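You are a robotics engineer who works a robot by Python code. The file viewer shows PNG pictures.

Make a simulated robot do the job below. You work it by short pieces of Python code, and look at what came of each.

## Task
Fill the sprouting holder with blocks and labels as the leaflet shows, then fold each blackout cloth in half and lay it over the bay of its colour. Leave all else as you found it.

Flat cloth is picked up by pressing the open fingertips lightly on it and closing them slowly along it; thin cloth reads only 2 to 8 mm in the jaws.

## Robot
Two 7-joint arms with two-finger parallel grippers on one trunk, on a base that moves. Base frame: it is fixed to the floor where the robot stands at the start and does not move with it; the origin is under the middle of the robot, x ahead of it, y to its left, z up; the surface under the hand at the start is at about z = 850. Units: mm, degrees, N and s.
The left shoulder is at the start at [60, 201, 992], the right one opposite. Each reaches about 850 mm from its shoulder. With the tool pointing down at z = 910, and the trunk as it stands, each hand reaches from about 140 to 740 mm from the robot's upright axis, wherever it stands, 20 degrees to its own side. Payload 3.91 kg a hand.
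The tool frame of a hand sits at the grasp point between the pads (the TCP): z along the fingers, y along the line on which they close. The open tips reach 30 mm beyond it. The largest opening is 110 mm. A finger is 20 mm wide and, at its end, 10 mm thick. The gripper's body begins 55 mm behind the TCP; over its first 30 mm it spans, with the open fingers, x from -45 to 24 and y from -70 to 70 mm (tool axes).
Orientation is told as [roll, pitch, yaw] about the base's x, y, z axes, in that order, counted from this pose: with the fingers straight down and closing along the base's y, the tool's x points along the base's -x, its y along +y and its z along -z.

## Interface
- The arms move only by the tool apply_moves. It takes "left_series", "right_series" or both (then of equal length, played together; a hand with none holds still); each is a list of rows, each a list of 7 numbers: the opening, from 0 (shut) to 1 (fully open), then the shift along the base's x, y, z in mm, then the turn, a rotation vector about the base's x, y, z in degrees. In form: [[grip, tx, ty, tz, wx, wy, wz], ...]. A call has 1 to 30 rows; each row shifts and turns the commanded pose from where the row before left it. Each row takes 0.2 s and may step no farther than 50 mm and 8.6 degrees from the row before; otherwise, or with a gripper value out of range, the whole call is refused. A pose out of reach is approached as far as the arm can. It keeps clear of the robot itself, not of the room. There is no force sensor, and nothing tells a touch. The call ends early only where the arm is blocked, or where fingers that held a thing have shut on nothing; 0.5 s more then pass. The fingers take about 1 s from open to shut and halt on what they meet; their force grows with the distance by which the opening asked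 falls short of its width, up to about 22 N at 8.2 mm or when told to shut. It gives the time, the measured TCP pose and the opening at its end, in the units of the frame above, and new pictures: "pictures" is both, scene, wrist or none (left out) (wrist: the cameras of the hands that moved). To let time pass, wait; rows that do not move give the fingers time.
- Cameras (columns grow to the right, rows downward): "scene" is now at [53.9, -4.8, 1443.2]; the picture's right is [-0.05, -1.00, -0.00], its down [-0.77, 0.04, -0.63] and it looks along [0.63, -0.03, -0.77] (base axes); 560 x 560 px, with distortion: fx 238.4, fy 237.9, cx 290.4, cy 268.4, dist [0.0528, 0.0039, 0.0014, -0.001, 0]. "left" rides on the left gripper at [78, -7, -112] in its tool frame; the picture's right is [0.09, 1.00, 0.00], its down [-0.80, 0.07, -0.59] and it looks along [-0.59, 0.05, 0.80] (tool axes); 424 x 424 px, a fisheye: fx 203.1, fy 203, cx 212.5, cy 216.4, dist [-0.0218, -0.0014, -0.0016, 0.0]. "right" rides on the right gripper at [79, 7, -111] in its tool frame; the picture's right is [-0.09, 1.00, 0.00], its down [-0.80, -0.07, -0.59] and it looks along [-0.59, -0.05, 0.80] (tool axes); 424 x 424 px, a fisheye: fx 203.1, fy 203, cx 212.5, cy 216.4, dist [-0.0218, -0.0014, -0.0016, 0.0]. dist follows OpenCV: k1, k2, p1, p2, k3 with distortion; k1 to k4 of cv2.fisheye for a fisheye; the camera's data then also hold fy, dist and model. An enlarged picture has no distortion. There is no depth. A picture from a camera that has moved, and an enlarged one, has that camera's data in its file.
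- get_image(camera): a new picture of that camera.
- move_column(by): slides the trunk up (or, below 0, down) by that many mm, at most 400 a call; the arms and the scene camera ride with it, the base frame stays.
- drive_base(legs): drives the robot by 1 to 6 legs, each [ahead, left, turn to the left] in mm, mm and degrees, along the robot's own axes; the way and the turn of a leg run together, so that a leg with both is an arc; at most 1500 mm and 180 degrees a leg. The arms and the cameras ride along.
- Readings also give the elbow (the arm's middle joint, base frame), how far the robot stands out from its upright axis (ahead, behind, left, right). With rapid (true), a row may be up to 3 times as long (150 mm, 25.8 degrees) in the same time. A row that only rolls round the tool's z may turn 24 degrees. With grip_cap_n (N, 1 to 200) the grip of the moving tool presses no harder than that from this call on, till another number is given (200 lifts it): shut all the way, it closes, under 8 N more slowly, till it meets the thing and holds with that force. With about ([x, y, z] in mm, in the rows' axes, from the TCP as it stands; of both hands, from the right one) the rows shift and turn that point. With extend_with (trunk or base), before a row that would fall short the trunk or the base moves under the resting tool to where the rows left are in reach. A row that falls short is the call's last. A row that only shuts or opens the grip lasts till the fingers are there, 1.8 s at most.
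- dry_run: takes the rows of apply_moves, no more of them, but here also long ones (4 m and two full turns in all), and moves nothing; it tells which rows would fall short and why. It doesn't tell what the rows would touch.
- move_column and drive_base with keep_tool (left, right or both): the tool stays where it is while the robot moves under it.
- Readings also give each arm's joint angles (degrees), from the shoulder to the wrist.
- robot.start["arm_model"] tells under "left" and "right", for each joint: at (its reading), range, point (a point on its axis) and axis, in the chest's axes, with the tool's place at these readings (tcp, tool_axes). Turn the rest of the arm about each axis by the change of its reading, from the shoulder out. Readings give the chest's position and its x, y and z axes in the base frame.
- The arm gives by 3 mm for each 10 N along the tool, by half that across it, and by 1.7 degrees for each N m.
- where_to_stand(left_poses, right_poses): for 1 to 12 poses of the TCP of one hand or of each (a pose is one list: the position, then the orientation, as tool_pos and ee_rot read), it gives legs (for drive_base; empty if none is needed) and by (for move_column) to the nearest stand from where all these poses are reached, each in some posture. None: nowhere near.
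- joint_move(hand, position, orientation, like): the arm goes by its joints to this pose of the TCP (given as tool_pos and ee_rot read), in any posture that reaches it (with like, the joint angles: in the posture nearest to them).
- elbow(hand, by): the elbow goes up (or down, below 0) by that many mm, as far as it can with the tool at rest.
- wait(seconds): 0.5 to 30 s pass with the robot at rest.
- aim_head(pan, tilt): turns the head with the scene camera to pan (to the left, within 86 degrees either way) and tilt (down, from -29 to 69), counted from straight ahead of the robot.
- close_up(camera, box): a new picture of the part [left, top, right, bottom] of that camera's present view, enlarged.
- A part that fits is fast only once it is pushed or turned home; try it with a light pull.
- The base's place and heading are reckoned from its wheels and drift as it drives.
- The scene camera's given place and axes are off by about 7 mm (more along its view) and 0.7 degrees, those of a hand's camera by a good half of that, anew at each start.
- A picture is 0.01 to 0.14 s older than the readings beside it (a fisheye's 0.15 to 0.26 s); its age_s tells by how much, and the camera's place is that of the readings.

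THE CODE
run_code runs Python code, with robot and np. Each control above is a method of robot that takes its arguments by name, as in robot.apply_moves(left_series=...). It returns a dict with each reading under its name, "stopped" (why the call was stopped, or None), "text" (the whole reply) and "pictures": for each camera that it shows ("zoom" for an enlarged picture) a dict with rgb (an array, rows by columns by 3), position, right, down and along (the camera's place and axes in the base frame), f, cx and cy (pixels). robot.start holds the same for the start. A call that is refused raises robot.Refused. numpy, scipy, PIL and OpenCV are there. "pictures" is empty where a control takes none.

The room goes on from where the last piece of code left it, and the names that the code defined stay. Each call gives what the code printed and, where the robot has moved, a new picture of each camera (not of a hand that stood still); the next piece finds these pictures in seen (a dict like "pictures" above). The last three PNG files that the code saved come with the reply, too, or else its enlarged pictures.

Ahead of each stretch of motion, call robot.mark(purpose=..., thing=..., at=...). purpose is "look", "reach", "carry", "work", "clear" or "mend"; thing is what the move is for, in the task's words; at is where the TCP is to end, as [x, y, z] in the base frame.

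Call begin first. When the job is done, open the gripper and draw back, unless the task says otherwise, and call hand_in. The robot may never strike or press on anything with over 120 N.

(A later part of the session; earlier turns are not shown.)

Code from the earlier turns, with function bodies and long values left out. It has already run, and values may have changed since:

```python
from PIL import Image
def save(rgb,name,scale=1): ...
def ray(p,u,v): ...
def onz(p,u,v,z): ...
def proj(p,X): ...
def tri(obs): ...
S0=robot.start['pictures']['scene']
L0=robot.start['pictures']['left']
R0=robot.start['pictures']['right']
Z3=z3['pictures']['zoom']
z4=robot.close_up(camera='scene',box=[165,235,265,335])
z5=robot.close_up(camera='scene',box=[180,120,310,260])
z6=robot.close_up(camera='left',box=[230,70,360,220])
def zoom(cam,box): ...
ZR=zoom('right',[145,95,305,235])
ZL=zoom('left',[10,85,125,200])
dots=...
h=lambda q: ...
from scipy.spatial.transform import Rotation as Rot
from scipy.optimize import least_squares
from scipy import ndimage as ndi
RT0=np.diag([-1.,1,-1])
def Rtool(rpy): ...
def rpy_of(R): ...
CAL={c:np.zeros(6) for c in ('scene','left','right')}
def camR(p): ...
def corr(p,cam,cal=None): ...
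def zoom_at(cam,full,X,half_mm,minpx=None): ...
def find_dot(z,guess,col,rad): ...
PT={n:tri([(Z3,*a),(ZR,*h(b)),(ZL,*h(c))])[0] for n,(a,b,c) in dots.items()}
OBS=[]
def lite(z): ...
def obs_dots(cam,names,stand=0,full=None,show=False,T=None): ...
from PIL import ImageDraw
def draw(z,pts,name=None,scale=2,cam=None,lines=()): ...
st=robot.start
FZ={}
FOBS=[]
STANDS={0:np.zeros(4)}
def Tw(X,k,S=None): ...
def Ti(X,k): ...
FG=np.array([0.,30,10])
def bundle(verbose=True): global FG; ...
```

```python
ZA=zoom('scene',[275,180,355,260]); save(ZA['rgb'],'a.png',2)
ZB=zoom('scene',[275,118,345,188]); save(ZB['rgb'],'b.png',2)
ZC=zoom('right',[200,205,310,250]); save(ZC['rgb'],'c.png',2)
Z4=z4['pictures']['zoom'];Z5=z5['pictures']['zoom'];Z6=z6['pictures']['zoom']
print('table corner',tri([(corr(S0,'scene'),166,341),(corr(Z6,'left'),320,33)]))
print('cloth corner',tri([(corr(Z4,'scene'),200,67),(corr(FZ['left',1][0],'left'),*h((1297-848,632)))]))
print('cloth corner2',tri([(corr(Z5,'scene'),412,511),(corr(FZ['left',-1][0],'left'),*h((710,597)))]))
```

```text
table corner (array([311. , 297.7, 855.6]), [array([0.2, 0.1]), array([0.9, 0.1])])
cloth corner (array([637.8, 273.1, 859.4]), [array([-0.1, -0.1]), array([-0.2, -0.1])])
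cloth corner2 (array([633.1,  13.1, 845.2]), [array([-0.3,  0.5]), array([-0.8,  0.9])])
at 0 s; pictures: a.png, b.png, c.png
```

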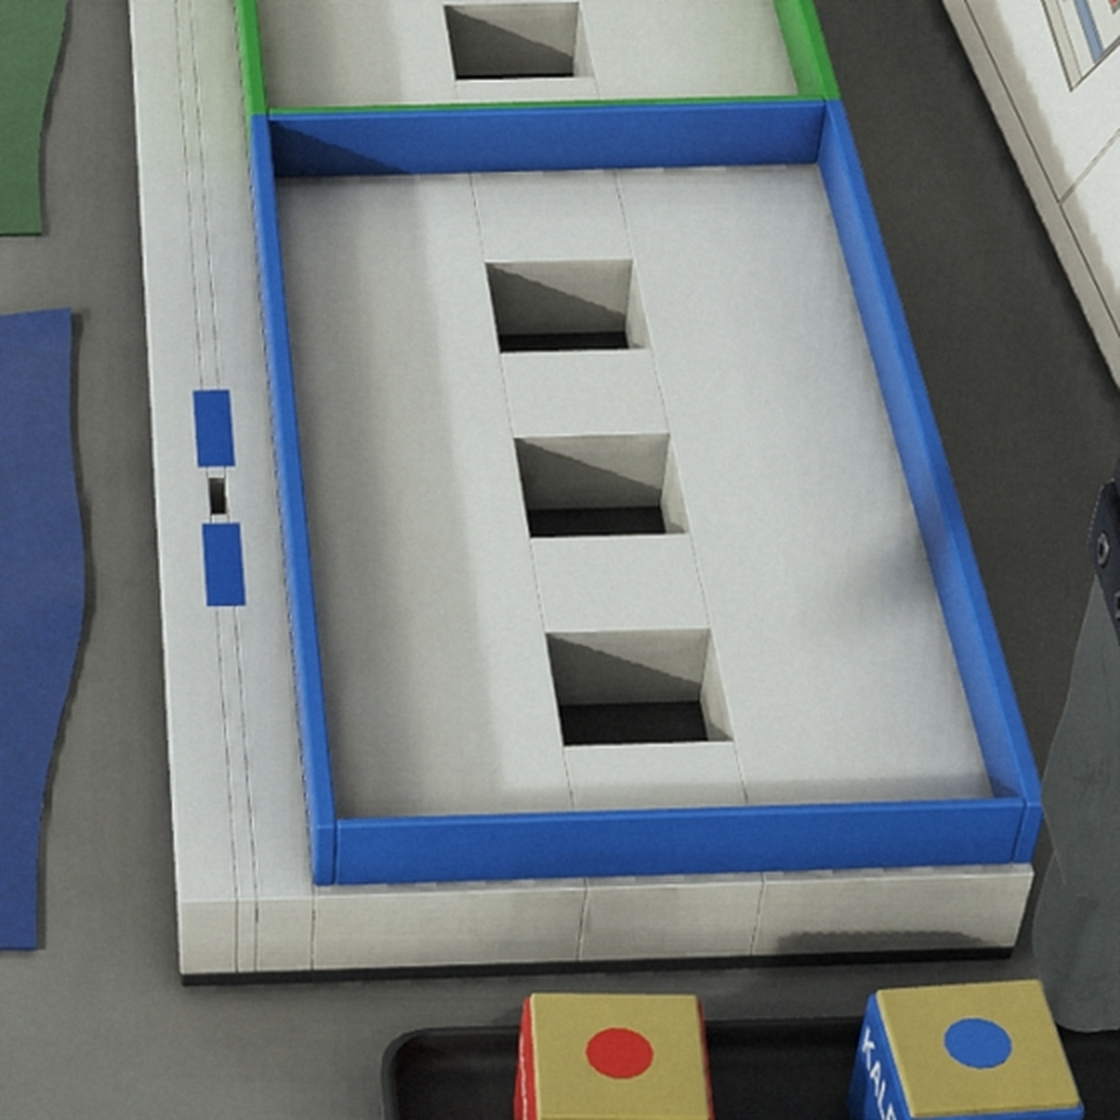

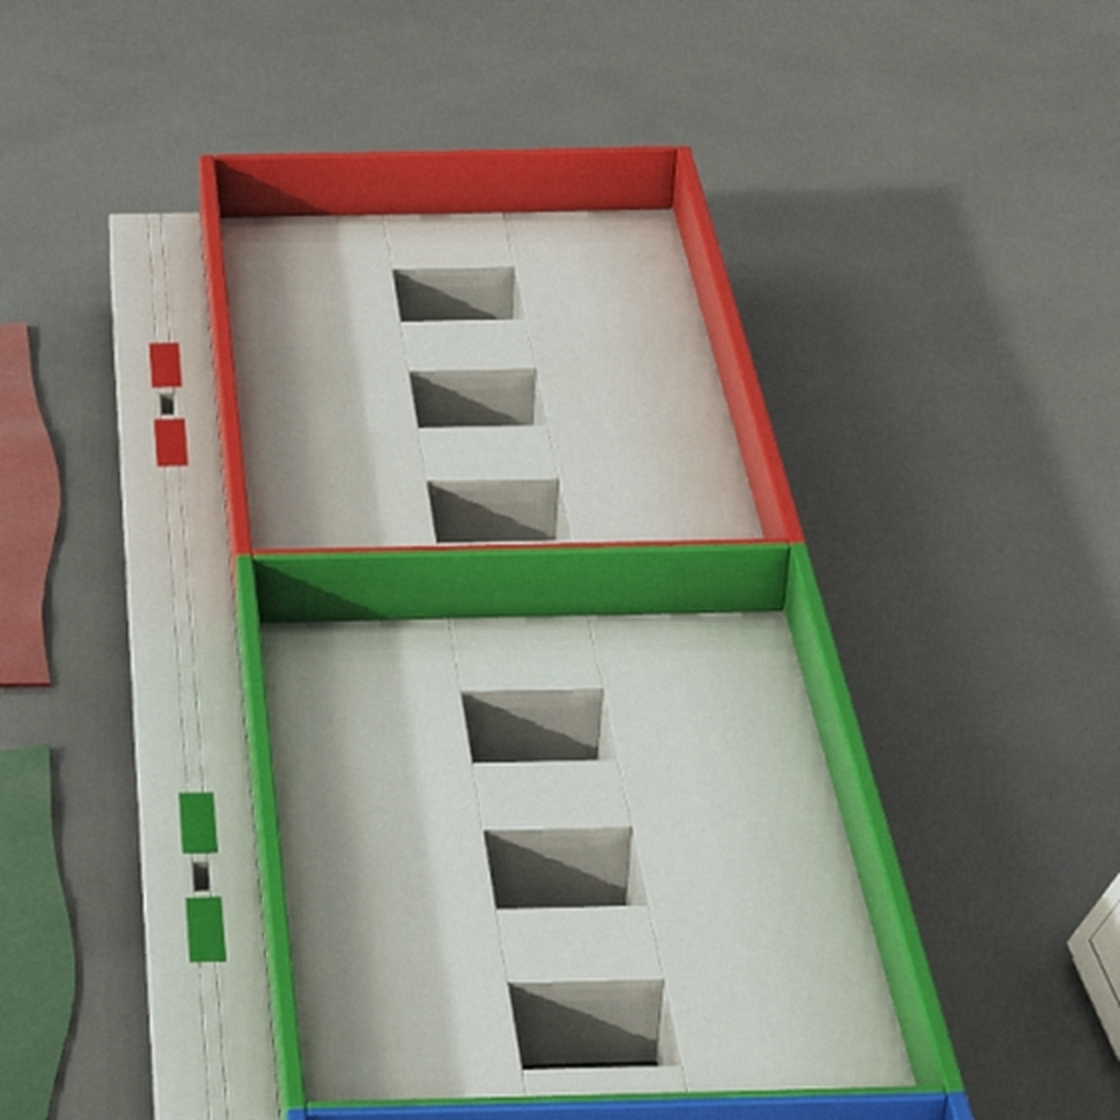

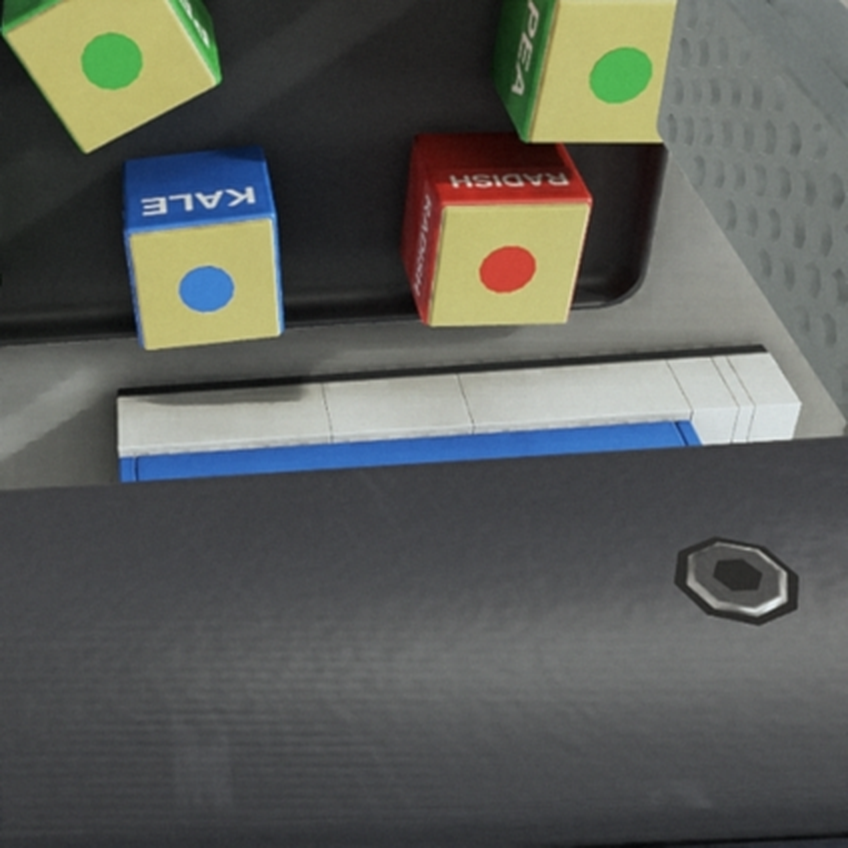

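```python
A=corr(ZA,'scene');B=corr(ZB,'scene');C=corr(ZC,'right');FL=corr(FZ['left',-1][0],'left')
print('holder near-left bottom',tri([(A,*h((181,985))),(C,*h((765,345))),(FL,*h((538,528)))]))
print('holder near-left top',tri([(A,*h((177,902))),(C,*h((801,403))),(FL,*h((497,607)))]))
print('holder near-right bottom',tri([(A,*h((1010,959))),(C,*h((118,389)))]))
print('holder near-right top',tri([(A,*h((1033,864))),(C,*h((119,457)))]))
ZD=880
pk=[[(545,631),(710,628),(733,741),(563,745)],[(513,437),(668,433),(687,533),(529,538)],[(485,263),(632,259),(649,348),(500,353)]]
pk2=[[(508,982),(664,979),(683,1067),(523,1071)],[(484,829),(632,827),(647,905),(497,908)],[(461,689),(603,688),(618,760),(473,763)],[(427,481),(559,479),(571,540),(438,543)],[(410,370),(536,368),(547,425),(419,428)],[(393,269),(514,266),(524,319),(401,322)]]
for cam,L in ((A,pk),(B,pk2)):
    for cs in L:
        P=np.array([onz(cam,*h(q),ZD) for q in cs]); e=np.roll(P,-1,0)-P
        print(P.mean(0),np.linalg.norm(e,axis=1),np.degrees(np.arctan2(e[:,1],e[:,0]))%90)
print('slot',[onz(A,*h(q),ZD) for q in [(208,477),(225,477),(227,514),(210,514)]])
print('rim', [onz(A,*h(q),905) for q in [(314,826),(1041,803),(842,100),(251,115)]],onz(A,*h((316,884)),ZD),[onz(B,*h(q),905) for q in [(201,156),(691,148)]])
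cR=corr(ZR,'right')
for n,cs in dict(R1=[(84,369),(191,351),(221,451),(117,471)],B1=[(222,329),(336,320),(349,427),(243,437)],R2=[(492,380),(602,402),(568,500),(467,481)],G2=[(298,533),(378,480),(428,553),(345,598)],B2=[(160,530),(255,521),(270,604),(183,612)],G3=[(190,657),(279,653),(291,720),(207,725)],B3=[(370,643),(461,641),(464,711),(381,715)],R3=[(560,628),(651,629),(638,702),(553,700)]).items():
    P=np.array([onz(cR,*h(q),897.7) for q in cs]); e=np.roll(P,-1,0)-P
    print(n,P.mean(0),np.linalg.norm(e,axis=1),np.degrees(np.arctan2(e[:,1],e[:,0]))%90)
print('tray',[onz(cR,*h(q),860) for q in [(62,296),(755,233),(690,690),(160,722)]])
c5=corr(Z5,'scene')
print('cloths',[onz(c5,*q,851) for q in [(102,506),(412,511),(421,325),(411,304),(414,178),(412,162),(408,70)]])
cS=corr(S0,'scene')
print('table',[onz(cS,*q,850) for q in [(166,341),(484,330),(358,115),(243,117)]])
for z in (0,100,150,200): print('leg',z,[onz(cS,*q,z) for q in [(236,397),(243,384),(376,391),(384,378)]])
```

```text
holder near-left bottom (array([612.1, -19.7, 853.8]), [array([-1.4,  0.5]), array([-0.4, -0.4]), array([-1.4,  0.9])])
holder near-left top (array([612. , -19.6, 882.5]), [array([-0.3,  0.2]), array([-0.1, -0.6]), array([-0.5,  1.1])])
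holder near-right bottom (array([ 611.3, -223. ,  854.2]), [array([-0.2, -0.6]), array([-0.2, -0.4])])
holder near-right top (array([ 613.3, -223.3,  884.7]), [array([-0.2, -0.8]), array([-0.2, -0.6])])
[ 685.6 -138.7  880. ] [42.3 42.5 42.2 42.8] [88.8 89.6 89.2 89.7]
[ 765.5 -138.6  880. ] [42.1 42.2 41.7 42.6] [89.6 89.2  0.  89.7]
[ 845.5 -139.   880. ] [42.2 42.  41.6 42.3] [89.8 89.2  0.4 90. ]
[ 981.1 -139.8  880. ] [42.4 43.  42.4 43.4] [89.2  0.  89.8  0. ]
[1061.8 -139.9  880. ] [42.2 42.  41.8 42.5] [88.7 89.3 89.3 89.9]
[1141.9 -140.2  880. ] [42.3 42.5 42.3 43.6] [88.  89.8 89.5 89.8]
[1277.7 -140.5  880. ] [42.3 41.6 41.8 42.3] [89.  89.5 89.9  0.2]
[1358.  -140.9  880. ] [42.1 42.2 41.9 42.9] [89.2 89.4  0.1 89.7]
[1437.9 -140.8  880. ] [42.1 42.5 41.9 42.4] [ 0.5 89.3  0.4 89.6]
slot [array([773.8, -34.5, 880. ]), array([773.6, -39. , 880. ]), array([758.1, -38.8, 880. ]), array([758.3, -34.3, 880. ])]
rim [array([612.8, -51.7, 905. ]), array([ 612.3, -221.2,  905. ]), array([ 904.7, -223.4,  905. ]), array([905.4, -53. , 905. ])] [619.  -53.1 880. ] [array([1491.8,  -55.1,  905. ]), array([1490.2, -225.2,  905. ])]
R1 [ 417.9 -285.3  897.7] [38.9 36.3 40.8 37.6] [3.8 6.5 5.7 3.5]
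B1 [ 411.1 -235.2  897.7] [39.3 36.9 39.3 37.7] [89.   1.7  0.2  1.6]
R2 [ 441.5 -148.   897.7] [41.1 37.8 40.3 37.8] [74.  74.8 73.9 75.9]
G2 [ 476.  -214.   897.7] [38.1 36.8 39.2 34.6] [29.8 29.  26.5 27.2]
B2 [ 482.1 -273.6  897.7] [38.  37.4 37.  37.5] [0.6 0.7 0.8 2.2]
G3 [ 542.9 -273.5  897.7] [39.  36.8 39.1 37.6] [87.9  0.7 89.2  0.5]
B3 [ 543.9 -194.2  897.7] [39.1 37.8 37.9 39.2] [86.4  1.3 88.4  3. ]
R3 [ 544.2 -114.7  897.7] [38.8 38.5 38.6 37.9] [84.1 88.  83.2 88.4]
tray [array([ 383.2, -319.4,  860. ]), array([385.4, -63.7, 860. ]), array([589.1, -58. , 860. ]), array([ 585.3, -327.1,  860. ])]
cloths [array([646.8, 277. , 851. ]), array([628. ,  12.6, 851. ]), array([891.3,  -0.6, 851. ]), array([928.4,   9.1, 851. ]), array([1189.8,    1.6,  851. ]), array([1229.4,    3.5,  851. ]), array([1493.4,    5.1,  851. ])]
table [array([313.7, 301.1, 850. ]), array([ 307.3, -514.9,  850. ]), array([1798.1, -524.3,  850. ]), array([1805.4,  217.6,  850. ])]
leg 0 [array([353.6, 275.4,   0. ]), array([414.7, 243.6,   0. ]), array([ 347.7, -481.1,    0. ]), array([ 410.4, -544.3,    0. ])]
leg 100 [array([332.6, 256.1, 100. ]), array([389.5, 226.6, 100. ]), array([ 327.2, -448. ,  100. ]), array([ 385.6, -506.8,  100. ])]
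leg 150 [array([322.2, 246.5, 150. ]), array([377. , 218.1, 150. ]), array([ 316.9, -431.4,  150. ]), array([ 373.2, -488.1,  150. ])]
leg 200 [array([311.7, 236.9, 200. ]), array([364.4, 209.5, 200. ]), array([ 306.7, -414.9,  200. ]), array([ 360.8, -469.3,  200. ])]
at 0 s; pictures: none, as the robot has not moved
```

```python
LAST=dict(robot.start)
def pose(hand,r=None):
    r=r or LAST; return np.array(r[hand+'_tool_pos'],float),Rtool(r[hand+'_ee_rot'])
CMD={hd:[*pose(hd),1.0] for hd in ('left','right')}
def upd(r,pr=True):
    global LAST
    LAST={**LAST,**{k:v for k,v in r.items() if k not in('pictures',)}}
    if pr:
        print('t',r.get('t'),'stopped',r.get('stopped'),'base',LAST['robot x, y, heading'],'chest',LAST['chest position'])
        for hd in ('left','right'): print(' ',hd,LAST[hd+'_tool_pos'],LAST[hd+'_ee_rot'],'w',LAST[hd+'_width'],'q',LAST[hd+'_joint angles'],'elb',LAST[hd+'_elbow'])
        if r.get('stopped'): print(r['text'])
    return r
def resync(hd): CMD[hd][0],CMD[hd][1]=pose(hd)
def chaikin(P,n=3,cut=60):
    P=[np.array(p,float) for p in P]
    if len(P)<3: return np.array(P)
    out=[P[0]]
    for i in range(1,len(P)-1):
        a,b,c=P[i-1],P[i],P[i+1]; la,lc=np.linalg.norm(b-a),np.linalg.norm(c-b)
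        s=b+(a-b)*min(.5,cut/max(la,1e-6)); e=b+(c-b)*min(.5,cut/max(lc,1e-6))
        for t in np.linspace(0,1,9): out.append((1-t)**2*s+2*t*(1-t)*b+t*t*e)
    out.append(P[-1]); return np.array(out)
def ease(n,a=0.25):
    t=(np.arange(n)+.5)/n; v=np.minimum(1,np.minimum(t,1-t)/a+0.15); s=np.cumsum(v); return s/s[-1]
def traj(hd,via,R=None,g=None,n=None,step=42,rwin=(0,1),gwin=(0,1),cut=60,start=None):
    P0,Ra,g0=start or CMD[hd]; R=Ra if R is None else R; g=g0 if g is None else g
    if np.ndim(via[0])==0: via=[via]
    C=chaikin([P0]+list(via),cut=cut); L=np.r_[0,np.cumsum(np.linalg.norm(np.diff(C,axis=0),axis=1))]
    rv=Rot.from_matrix(R@Ra.T).as_rotvec(); ang=np.degrees(np.linalg.norm(rv))
    w=lambda s,win:np.clip((s-win[0])/(win[1]-win[0]),0,1)
    if n is None:
        n=1
        while True:
            s=np.r_[0,ease(n)]
            if np.diff(s).max()*L[-1]<=step and np.diff(w(s,rwin)).max()*ang<=8.3: break
            n+=1
    return [(np.array([np.interp(s*L[-1],L,C[:,i]) for i in range(3)]),Rot.from_rotvec(rv*w(s,rwin)).as_matrix()@Ra,g0+(g-g0)*w(s,gwin)) for s in ease(n)]
def rows_of(hd,T,start=None):
    P,R,g=start or CMD[hd]; rows=[]
    for p,r,gg in T:
        rows.append([float(np.clip(gg,0,1))]+[float(v) for v in p-P]+[float(v) for v in np.degrees(Rot.from_matrix(r@R.T).as_rotvec())]); P,R=p,r
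    return rows
def hold(hd,n,T=None,g=None):
    P,R,g0=T[-1] if T else CMD[hd]; return [(P,R,g0 if g is None else g)]*n
def pad(TT):
    n=max(len(T) for T in TT.values()); return {hd:list(T)+[T[-1]]*(n-len(T)) for hd,T in TT.items()}
def dry(**TT):
    TT=pad(TT); r=robot.dry_run(**{hd+'_series':rows_of(hd,T) for hd,T in TT.items()}); print('dry',len(list(TT.values())[0]),'rows:',r['text'][:700]); return r
def run(pr=True,kw={},**TT):
    TT=pad(TT); n=len(list(TT.values())[0])
    for i in range(0,n,30):
        r=robot.apply_moves(**{hd+'_series':rows_of(hd,T[i:i+30]) for hd,T in TT.items()},**kw)
        for hd,T in TT.items(): CMD[hd]=list(T[i:i+30][-1])
        upd(r,pr and (i+30>=n or bool(r.get('stopped'))))
        if r.get('stopped'):
            for hd in TT: resync(hd)
            print('STOPPED',r['stopped']); return r
    if pr:
        for hd in TT: print('  err',hd,pose(hd)[0]-CMD[hd][0],np.degrees(Rot.from_matrix(pose(hd)[1]@CMD[hd][1].T).as_rotvec()))
    return r
def mark(p,t,at): robot.mark(purpose=p,thing=t,at=[float(v) for v in at])
TR=traj('right',[[418,-286,1020],[418,-286,975]],Rtool([0,0,95]),52/110)
TL=traj('left',[[545,-115,1030],[545,-115,975]],Rtool([0,0,-3.5]),56/110,n=len(TR))
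dry(left=TL,right=TR)
```

```text
dry 14 rows: every row is in reach
at 0 s; pictures: scene
```

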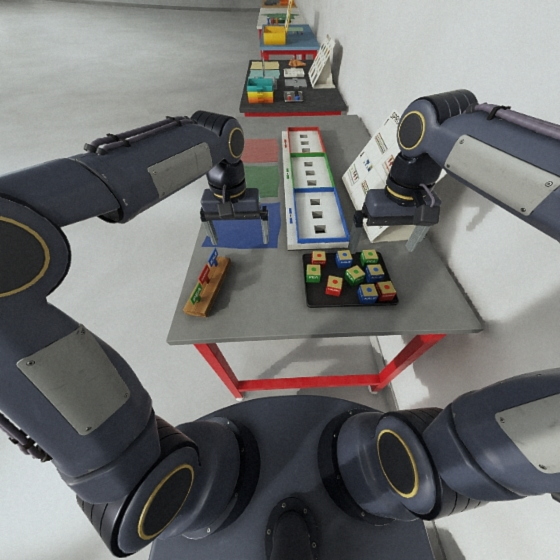

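```python
mark('reach','radish blocks',[418,-286,975])
run(left=TL,right=TR)
for cam in ('left','right'): print(cam,obs_dots(cam,list(PT)))
bundle()
for n in PT: print(n,PT[n])
FRr=robot.get_image(camera='right')['pictures']['right'];FLl=robot.get_image(camera='left')['pictures']['left']
def boxlines(c,yaw,w=19.0,hh=45):
    R=Rot.from_euler('z',yaw,degrees=True).as_matrix(); q=[np.array(c)+R@[a*w,b*w,0] for a,b in [(1,1),(1,-1),(-1,-1),(-1,1),(1,1)]]
    return [q]+[[p,p-[0,0,hh]] for p in q[:4]]
za=zoom_at('right',FRr,PT['R1']+[0,0,-10],55); zb=zoom_at('left',FLl,PT['R3']+[0,0,-10],55)
draw(za,[PT['R1']],'a.png',cam='right',lines=boxlines(PT['R1'],5)); draw(zb,[PT['R3']],'b.png',cam='left',lines=boxlines(PT['R3'],-3.5))
```

```text
t 4.0 stopped None base [1.0, 2.3, 0.1] chest [1.9, -1.0, 991.7]
  left [544.3, -114.5, 976.1] [0.0, 0.0, -3.6] w 56.9 q [-37.1, 63.0, -0.8, 42.3, -15.2, 86.9, 35.5] elb [300.0, 83.0, 1198.0]
  right [416.9, -286.0, 976.0] [0.1, -0.1, 95.0] w 53.0 q [11.8, 11.9, 11.3, 101.6, -24.1, 68.3, -86.4] elb [128.0, -328.0, 1298.0]
  err left [-0.7  0.5  1.1] [ 0.   0.  -0.1]
  err right [-1.1  0.   1. ] [0.1 0.1 0. ]
left [('R1', array([-0.2, -0.7]), 296), ('B1', array([ 0. , -0.9]), 266), ('R2', array([ 0.9, -0.5]), 495), ('G1', array([ 1.2, -0.5]), 825), ('G2', array([ 0.6, -0.3]), 559), ('B2', array([ 0.1, -0.3]), 234), ('G3', array([0.3, 0.2]), 580), ('B3', array([ 0.8, -0.1]), 927), ('R3', array([ 1.4, -0.1]), 1125)]
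right [('R1', array([-1.9, -1.7]), 1074), ('B1', array([-1.9, -1.6]), 1173), ('B2', array([-2.2, -1.7]), 999), ('G3', array([-2.3, -1.2]), 754), ('B3', array([-2.4, -1. ]), 896)]
scene [-2.38, 1.08, -2.26, -0.2, -0.31, -0.2] rms 0.17
left [-0.96, -1.22, 7.56, 0.08, 0.02, 0.42] rms 0.26
right [-3.82, 5.01, 10.88, -0.17, 0.06, -0.02] rms 0.2
finger [ 0.6 29.6  9.7] [np.float64(0.1), np.float64(0.1), np.float64(0.1), np.float64(0.1), np.float64(0.0), np.float64(0.1), np.float64(0.0), np.float64(0.2)]
worst [('B1', 'left', 0, np.float64(0.4)), ('B1', 'left', 0, np.float64(0.4)), ('R1', 'left', 0, np.float64(0.4)), ('R1', 'left', 0, np.float64(0.4)), ('R3', 'right', 0, np.float64(0.3))]
R1 [ 420.  -286.5  894.4]
B1 [ 413.  -235.3  894.6]
R2 [ 444.  -146.3  894.9]
G1 [492.3 -91.  895. ]
G2 [ 477.7 -213.7  894.5]
B2 [ 483.9 -273.3  894.4]
G3 [ 545.9 -273.8  894.2]
B3 [ 546.7 -193.8  894.2]
R3 [ 547.1 -113.6  894.7]
at 4 s; pictures: scene, right, left, a.png, b.png
```

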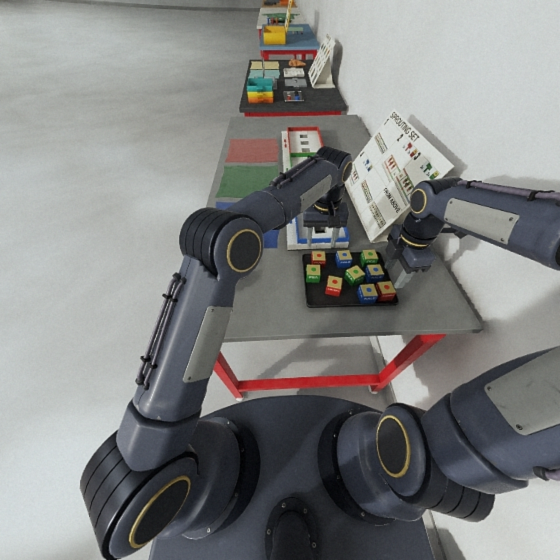

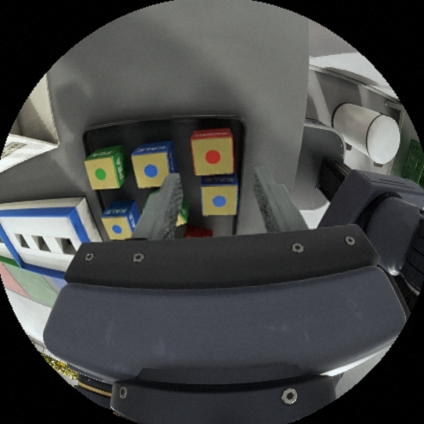

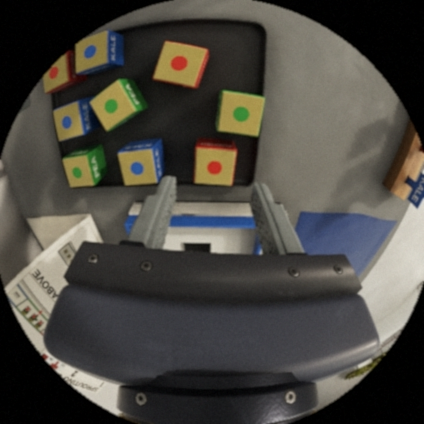

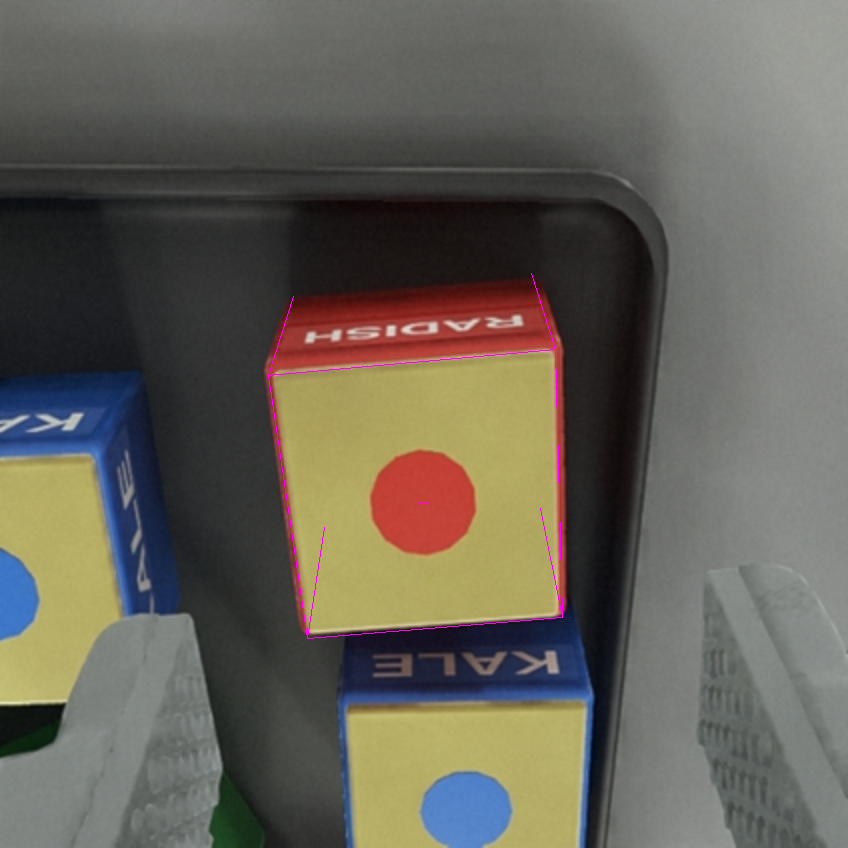

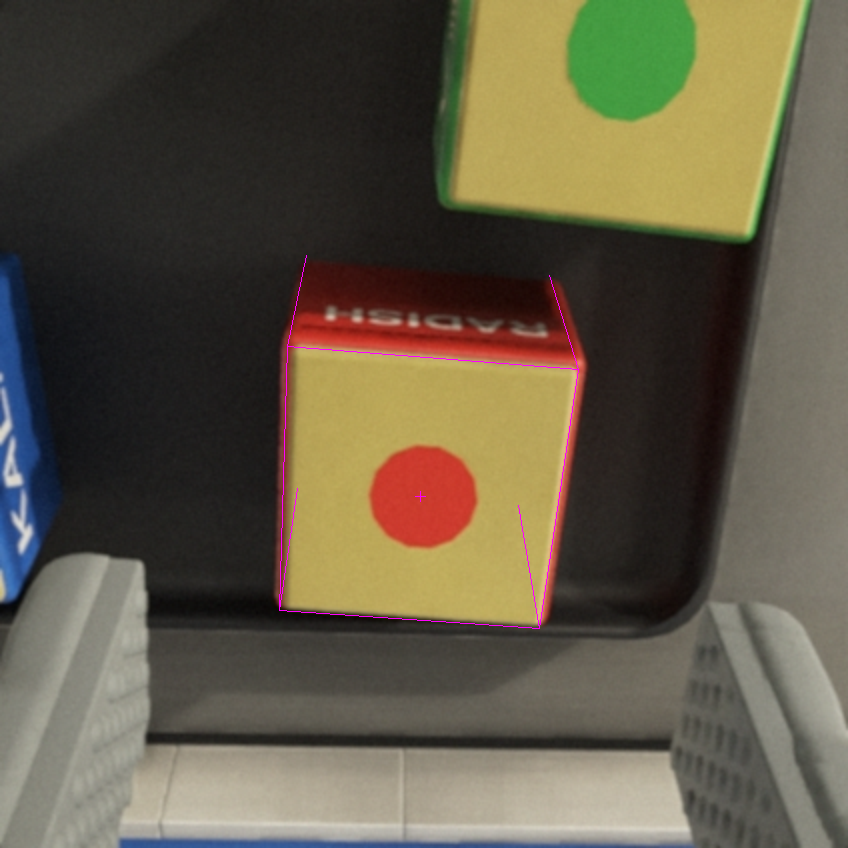

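```python
for hand,z,L in (('right',za,[(-1,1,(190,615)),(-1,-1,(222,772)),(1,1,(706,570)),(1,-1,(699,735))]),('left',zb,[(-1,1,(144,562)),(-1,-1,(150,722)),(1,1,(708,604)),(1,-1,(671,757))])):
    P,R=pose(hand)
    for s,x,q in L: FOBS.append((hand,lite(z),P,R,s,x,LAST[hand+'_width'],*h(q)))
print(obs_dots('scene',list(PT)))
bundle()
for n in ('R1','R3'): print(n,PT[n])
ZLf=zoom('scene',[338,105,470,245]); 
# rectify leaflet
Zl1=zoom('scene',[365,105,465,205]); Zl2=zoom('scene',[338,150,432,245])
save(ZLf['rgb'],'a.png',2); save(Zl1['rgb'],'b.png',2); save(Zl2['rgb'],'c.png',2)
```

```text
[('R1', array([-0.3,  0.2]), 1425), ('B1', array([-0.1,  0.1]), 1438), ('R2', array([-0. , -0.1]), 1436), ('G1', array([ 0.1, -0.1]), 1434), ('G2', array([-0.1, -0.1]), 1434), ('B2', array([-0.1,  0.1]), 1437), ('G3', array([0., 0.]), 1436), ('B3', array([ 0.1, -0.1]), 1434), ('R3', array([ 0.2, -0.2]), 1436)]
scene [-2.44, 1.01, -2.82, -0.2, -0.3, -0.22] rms 0.11
left [-1.15, -1.41, 6.97, 0.01, 0.04, 0.42] rms 0.3
right [-3.49, 5.09, 10.42, -0.17, -0.0, -0.03] rms 0.23
finger [ 0.9 29.6  9.7] [np.float64(0.1), np.float64(0.2), np.float64(0.3), np.float64(0.2), np.float64(0.2), np.float64(0.1), np.float64(0.1), np.float64(0.2), np.float64(0.2), np.float64(0.2), np.float64(0.2), np.float64(0.1), np.float64(0.2), np.float64(0.1), np.float64(0.3), np.float64(0.1)]
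worst [('B1', 'left', 0, np.float64(0.5)), ('R1', 'left', 0, np.float64(0.5)), ('B1', 'left', 0, np.float64(0.4)), ('R1', 'left', 0, np.float64(0.4)), ('B2', 'left', 0, np.float64(0.4))]
R1 [ 419.9 -286.6  894.7]
R3 [ 546.9 -113.7  895.2]
at 4 s; pictures: a.png, b.png, c.png
```

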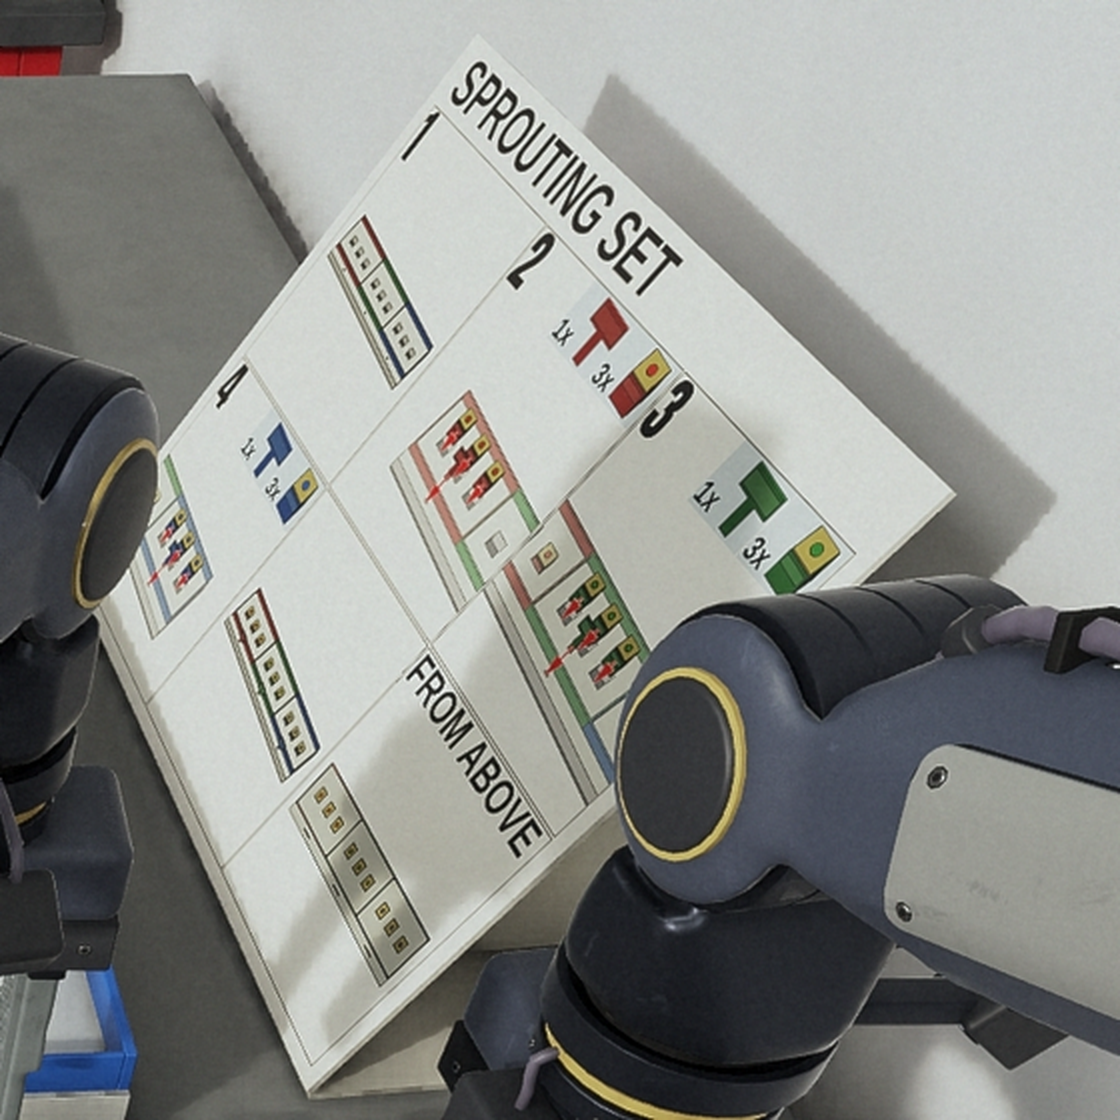

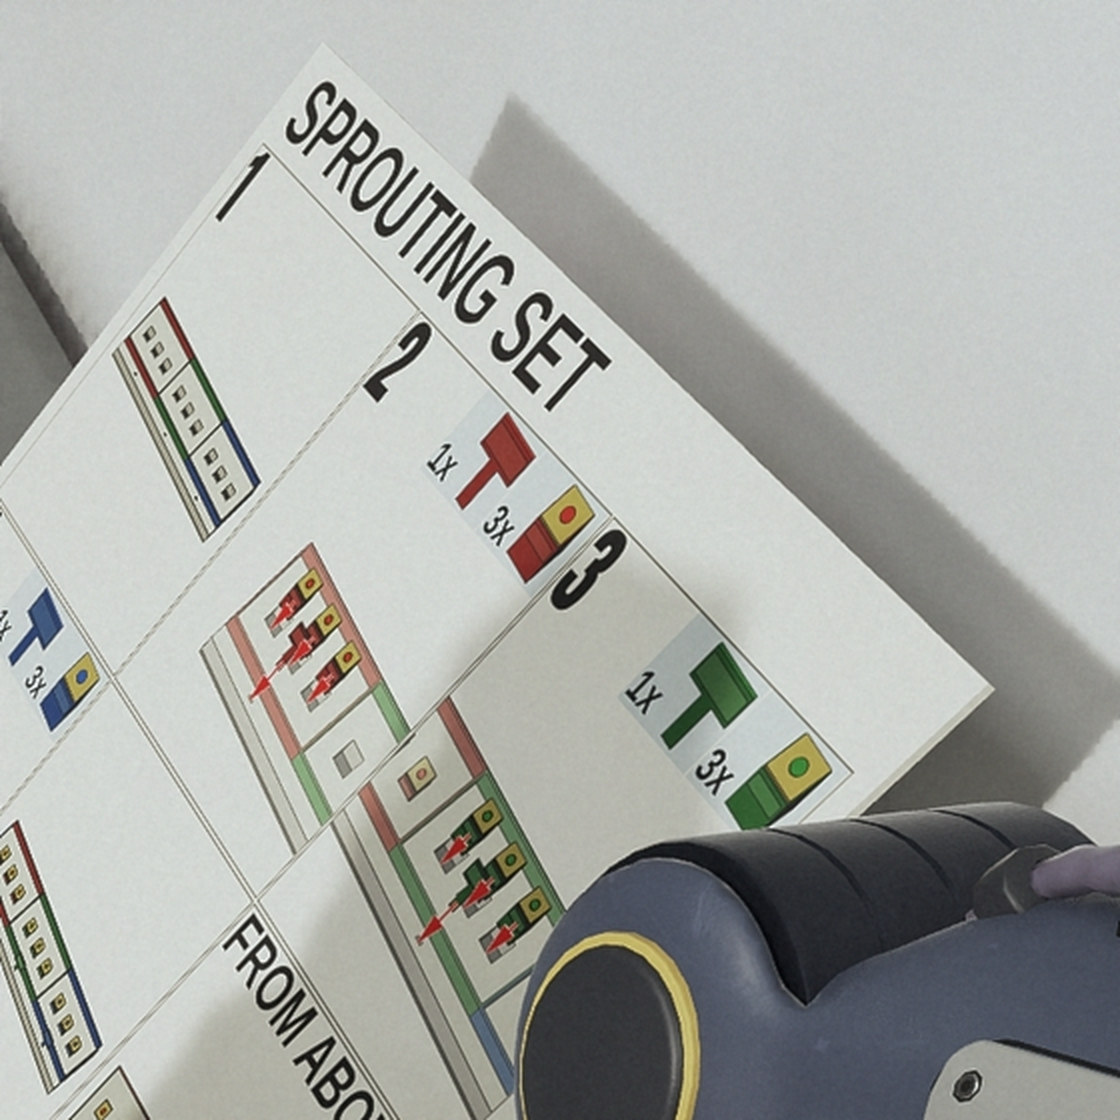

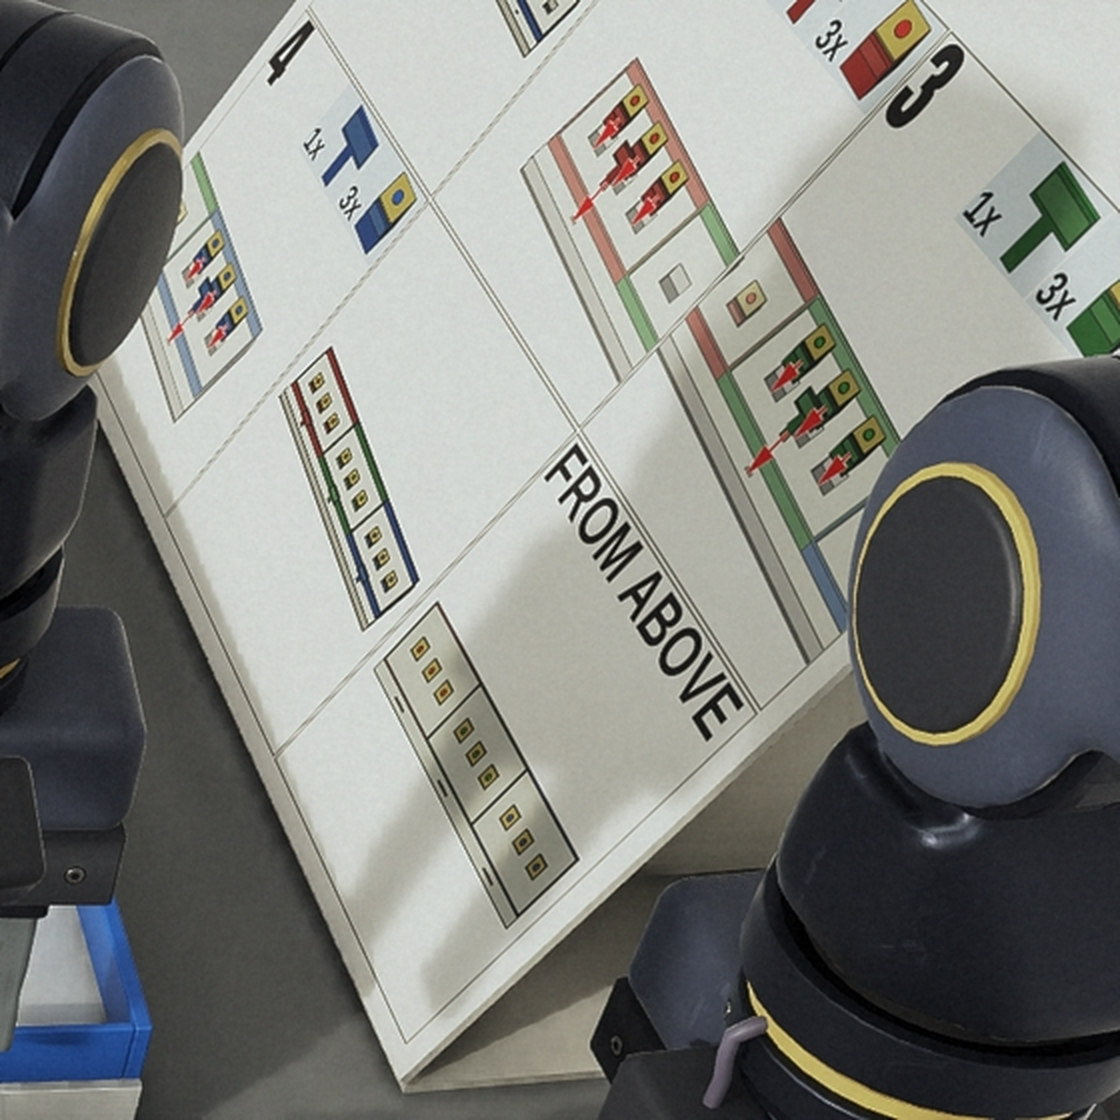

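```python
zc=zoom_at('left',FLl,[640,-120,880],120); save(zc['rgb'],'a.png',2)
zd=zoom_at('right',FRr,[700,-140,880],110); save(zd['rgb'],'b.png',2)
A=corr(ZA,'scene');B=corr(ZB,'scene');C=corr(ZC,'right');FL=corr(FZ['left',-1][0],'left')
print('holder near-left bottom',tri([(A,*h((181,985))),(C,*h((765,345))),(FL,*h((538,528)))]))
print('holder near-left top',tri([(A,*h((177,902))),(C,*h((801,403))),(FL,*h((497,607)))]))
print('holder near-right bottom',tri([(A,*h((1010,959))),(C,*h((118,389)))]))
print('holder near-right top',tri([(A,*h((1033,864))),(C,*h((119,457)))]))
```

```text
holder near-left bottom (array([613.1, -18.7, 851.8]), [array([-0.6,  0.3]), array([-0.1, -0.4]), array([-0.7,  0.9])])
holder near-left top (array([613. , -18.7, 880.5]), [array([0.6, 0.2]), array([ 0.3, -0.6]), array([0.3, 1.2])])
holder near-right bottom (array([ 612.6, -222.3,  851.6]), [array([-0.2, -0.5]), array([-0.2, -0.4])])
holder near-right top (array([ 614.6, -222.6,  882.2]), [array([-0.2, -0.7]), array([-0.2, -0.5])])
at 4 s; pictures: a.png, b.png
```

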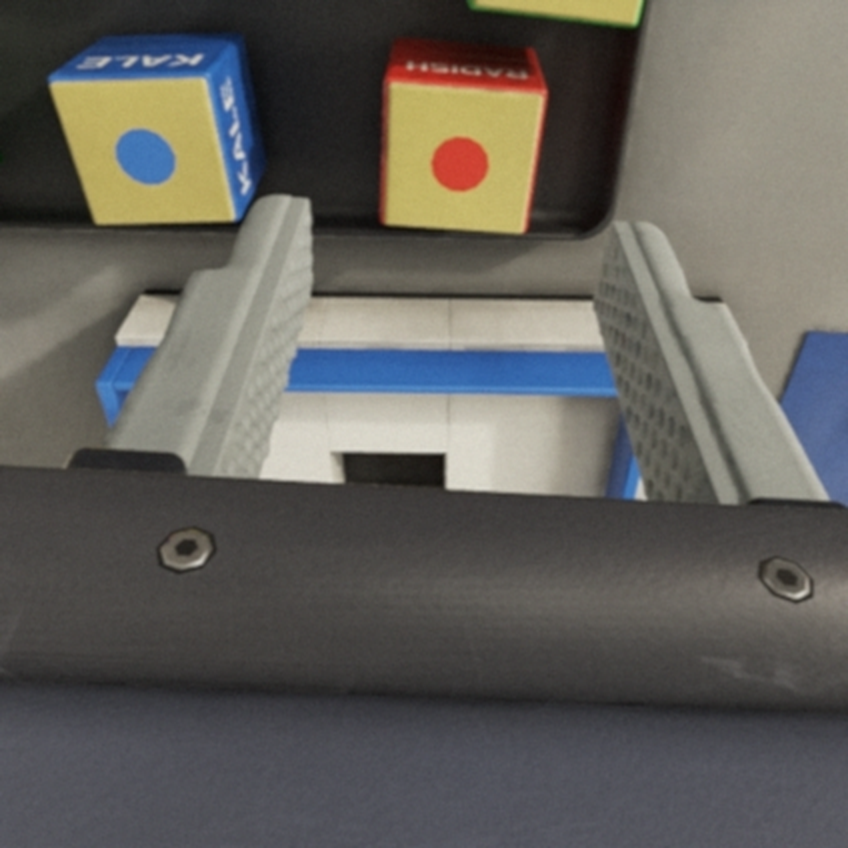

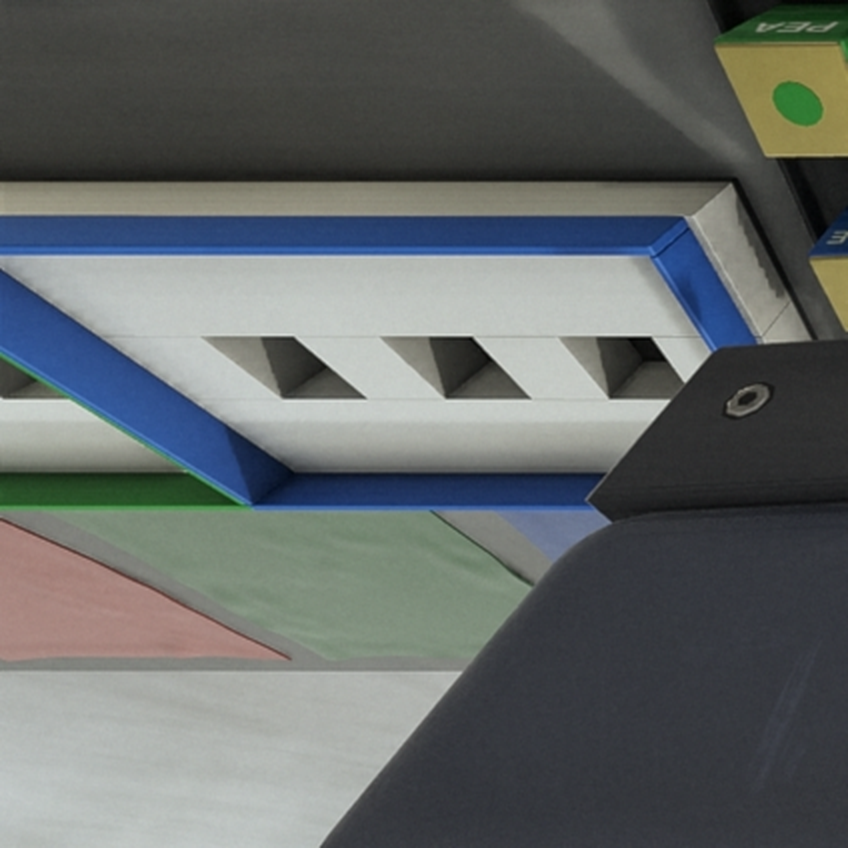

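```python
def addobs(n,cam,z,q,stand=0,guess=None):
    OBS.append((n,cam,lite(z),*h(q),stand))
    if n not in PT: PT[n]=np.array(guess,float) if guess is not None else Ti(onz(corr(z,cam),*h(q),880),stand)
cn=['pp','pm','mm','mp']
for i,cs in enumerate(pk):
    for c,q in zip(cn,cs): addobs(f'p{i}{c}','scene',ZA,q)
for n,q in dict(p2pm=(202,337),p2mm=(294,337),p2mp=(366,398),p2pp=(281,398),p1pm=(380,337),p1mm=(472,337),p1mp=(531,399),p1pp=(446,399),p0pm=(558,337),p0mm=(650,337),p0pp=(613,399)).items(): addobs(n,'right',zd,q)
addobs('p0mm','left',zc,(331,451));addobs('p0mp','left',zc,(445,453))
bundle()
for n in PT: print(n,PT[n])
```

```text
scene [-1.84, 0.54, -3.21, -0.25, -0.36, -0.29] rms 0.28
left [-1.16, -1.38, 6.99, 0.03, 0.04, 0.41] rms 0.29
right [-3.46, 5.08, 10.4, -0.17, -0.01, -0.04] rms 0.21
finger [ 0.9 29.6  9.7] [np.float64(0.1), np.float64(0.2), np.float64(0.3), np.float64(0.2), np.float64(0.2), np.float64(0.1), np.float64(0.1), np.float64(0.2), np.float64(0.2), np.float64(0.2), np.float64(0.2), np.float64(0.1), np.float64(0.2), np.float64(0.1), np.float64(0.3), np.float64(0.1)]
worst [('p0pp', 'scene', 0, np.float64(1.1)), ('p0mm', 'scene', 0, np.float64(0.8)), ('B1', 'left', 0, np.float64(0.5)), ('R1', 'left', 0, np.float64(0.5)), ('p0pp', 'right', 0, np.float64(0.5))]
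R1 [ 419.9 -286.7  894.8]
B1 [ 412.8 -235.5  894.9]
R2 [ 443.8 -146.4  895.3]
G1 [492.  -91.1 895.3]
G2 [ 477.5 -213.8  894.9]
B2 [ 483.7 -273.5  894.7]
G3 [ 545.8 -274.   894.6]
B3 [ 546.5 -193.9  894.5]
R3 [ 546.9 -113.7  895.1]
p0pp [ 704.2 -115.4  879.9]
p0pm [ 704.6 -157.8  880.1]
p0mm [ 663.8 -157.3  879.5]
p0mp [ 664.8 -115.7  878.7]
p1pp [ 785.3 -115.5  879.6]
p1pm [ 784.8 -157.5  879.7]
p1mm [ 743.7 -157.3  879.4]
p1mp [ 743.6 -115.6  879.6]
p2pp [ 866.1 -115.8  879. ]
p2pm [ 864.5 -157.7  879.6]
p2mm [ 823.5 -157.4  879.4]
p2mp [ 824.1 -116.   879.1]
at 4 s; pictures: none, as the robot has not moved
```

```python
def goal(hd,P,R=None):
    """commanded pose that should give measured pose P,R, from the present standing error"""
    p,r=pose(hd); return np.array(P,float)-(p-CMD[hd][0]), (None if R is None else R@r.T@CMD[hd][1])
gl=goal('left',[546.9,-113.7,913],Rtool([0,0,-3.5])); gr=goal('right',[419.9,-286.7,913],Rtool([0,0,95]))
mark('reach','radish blocks',gr[0])
run(left=traj('left',gl[0],gl[1],n=4),right=traj('right',gr[0],gr[1],n=4))
run(left=hold('left',1,g=0.2),right=hold('right',1,g=0.2))
```

```text
t 5.3 stopped None base [1.0, 2.3, 0.1] chest [2.0, -1.1, 991.8]
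  left [546.7, -113.2, 913.1] [0.0, 0.0, -3.6] w 56.9 q [-35.5, 65.2, -1.3, 49.4, -15.5, 77.5, 36.1] elb [310.0, 83.0, 1186.0]
  right [419.6, -286.4, 912.6] [0.1, -0.1, 95.0] w 53.0 q [13.4, 17.6, 9.3, 106.6, -27.3, 57.5, -84.3] elb [159.0, -334.0, 1287.0]
  err left [-0.9  1.   1.2] [ 0.   0.  -0.2]
  err right [-1.4  0.3  0.6] [0.2 0.2 0. ]
t 6.0 stopped None base [1.0, 2.3, 0.1] chest [2.1, -1.1, 991.7]
  left [546.7, -114.2, 913.2] [0.0, 0.0, -3.6] w 39.0 q [-35.5, 65.4, -1.3, 49.0, -15.5, 77.7, 36.2] elb [310.0, 82.0, 1186.0]
  right [419.7, -286.2, 912.7] [0.2, -0.2, 94.9] w 39.0 q [13.4, 17.6, 9.3, 106.6, -27.2, 57.6, -84.4] elb [159.0, -334.0, 1287.0]
  err left [-0.9  0.   1.3] [ 0.   0.  -0.2]
  err right [-1.3  0.5  0.7] [ 0.3  0.3 -0.1]
at 6 s; pictures: scene, right, left
```

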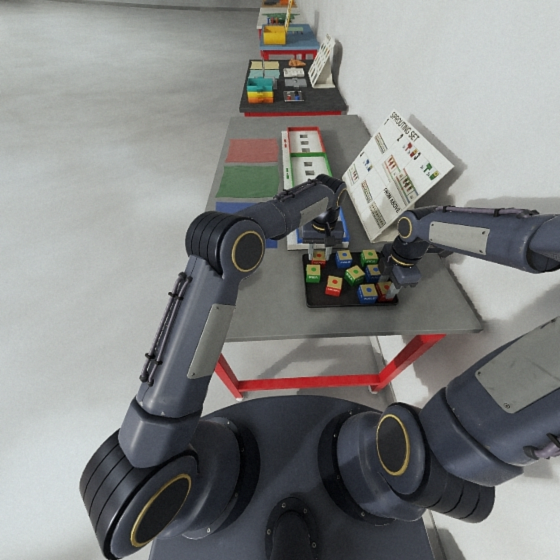

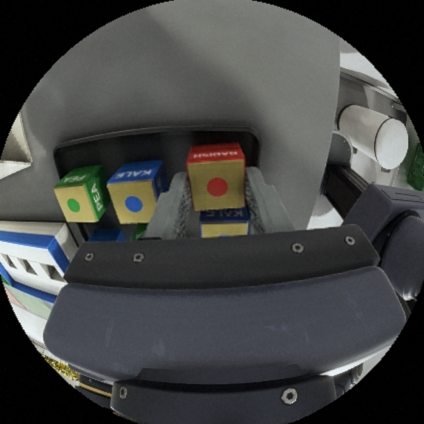

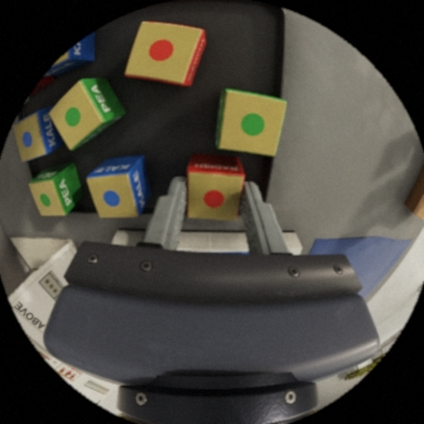

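```python
for cam in ('left','right'): print(cam,obs_dots(cam,['B1','R2','G1','G2','B2','G3','B3']))
mark('carry','radish blocks',[547,-114,1033])
upd(robot.move_column(by=120))
for hd in CMD: resync(hd)
TL=traj('left',[[450,190,1040]],Rtool([0,0,-3.5])); TR=traj('right',[[450,-200,1040]],Rtool([0,0,90]),n=len(TL))
mark('carry','radish blocks',[450,190,1040])
run(left=TL,right=TR)
foot=[[[-300,y,0] for y in np.linspace(230,1000,20)]+[[x,1000,0] for x in np.linspace(-300,1700,30)]+[[1700,y,0] for y in np.linspace(1000,330,10)]]
draw(L0,[],'a.png',cam='left',lines=foot)
draw(robot.get_image(camera='scene')['pictures']['scene'],[],'b.png',cam='scene',lines=foot)
```

```text
left [('B1', array([0.3, 0.7]), 352), ('R2', array([-0.5,  0.8]), 195), ('G1', array([-1. ,  0.4]), 575), ('G2', array([-0. ,  0.4]), 235), ('B2', array([0.3, 0.3]), 226), ('G3', array([0.1, 0.2]), 435), ('B3', array([-0.4,  0.2]), 850)]
right [('B2', array([-0.7, -0.9]), 924), ('G3', array([-0.4, -0.9]), 632)]
t 8.1 stopped None base [1.0, 2.3, 0.1] chest [2.5, -1.3, 1111.7]
  left [547.2, -113.5, 1032.1] [0.0, 0.1, -3.6] w 39.0 q [-35.3, 65.3, -1.0, 49.3, -15.8, 77.6, 36.3] elb [311.0, 83.0, 1305.0]
  right [419.7, -286.7, 1031.9] [0.2, -0.2, 94.9] w 39.0 q [14.1, 17.6, 10.1, 106.7, -27.5, 57.6, -84.2] elb [159.0, -335.0, 1406.0]
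t 11.1 stopped None base [1.0, 2.3, 0.1] chest [2.1, -0.1, 1111.6]
  left [449.2, 190.8, 1041.3] [0.0, 0.0, -3.6] w 39.0 q [-13.9, 24.5, -7.2, 101.9, -20.0, 58.0, 15.0] elb [196.0, 275.0, 1412.0]
  right [450.2, -199.8, 1040.6] [-0.4, 0.0, 90.3] w 39.0 q [2.4, 24.3, 12.0, 102.1, -28.9, 60.2, -65.7] elb [199.0, -312.0, 1399.0]
  err left [-0.8  0.8  1.3] [-0.  -0.  -0.1]
  err right [0.2 0.2 0.6] [ 0.  -0.4  0.3]
at 11 s; pictures: scene, right, left, a.png, b.png
```

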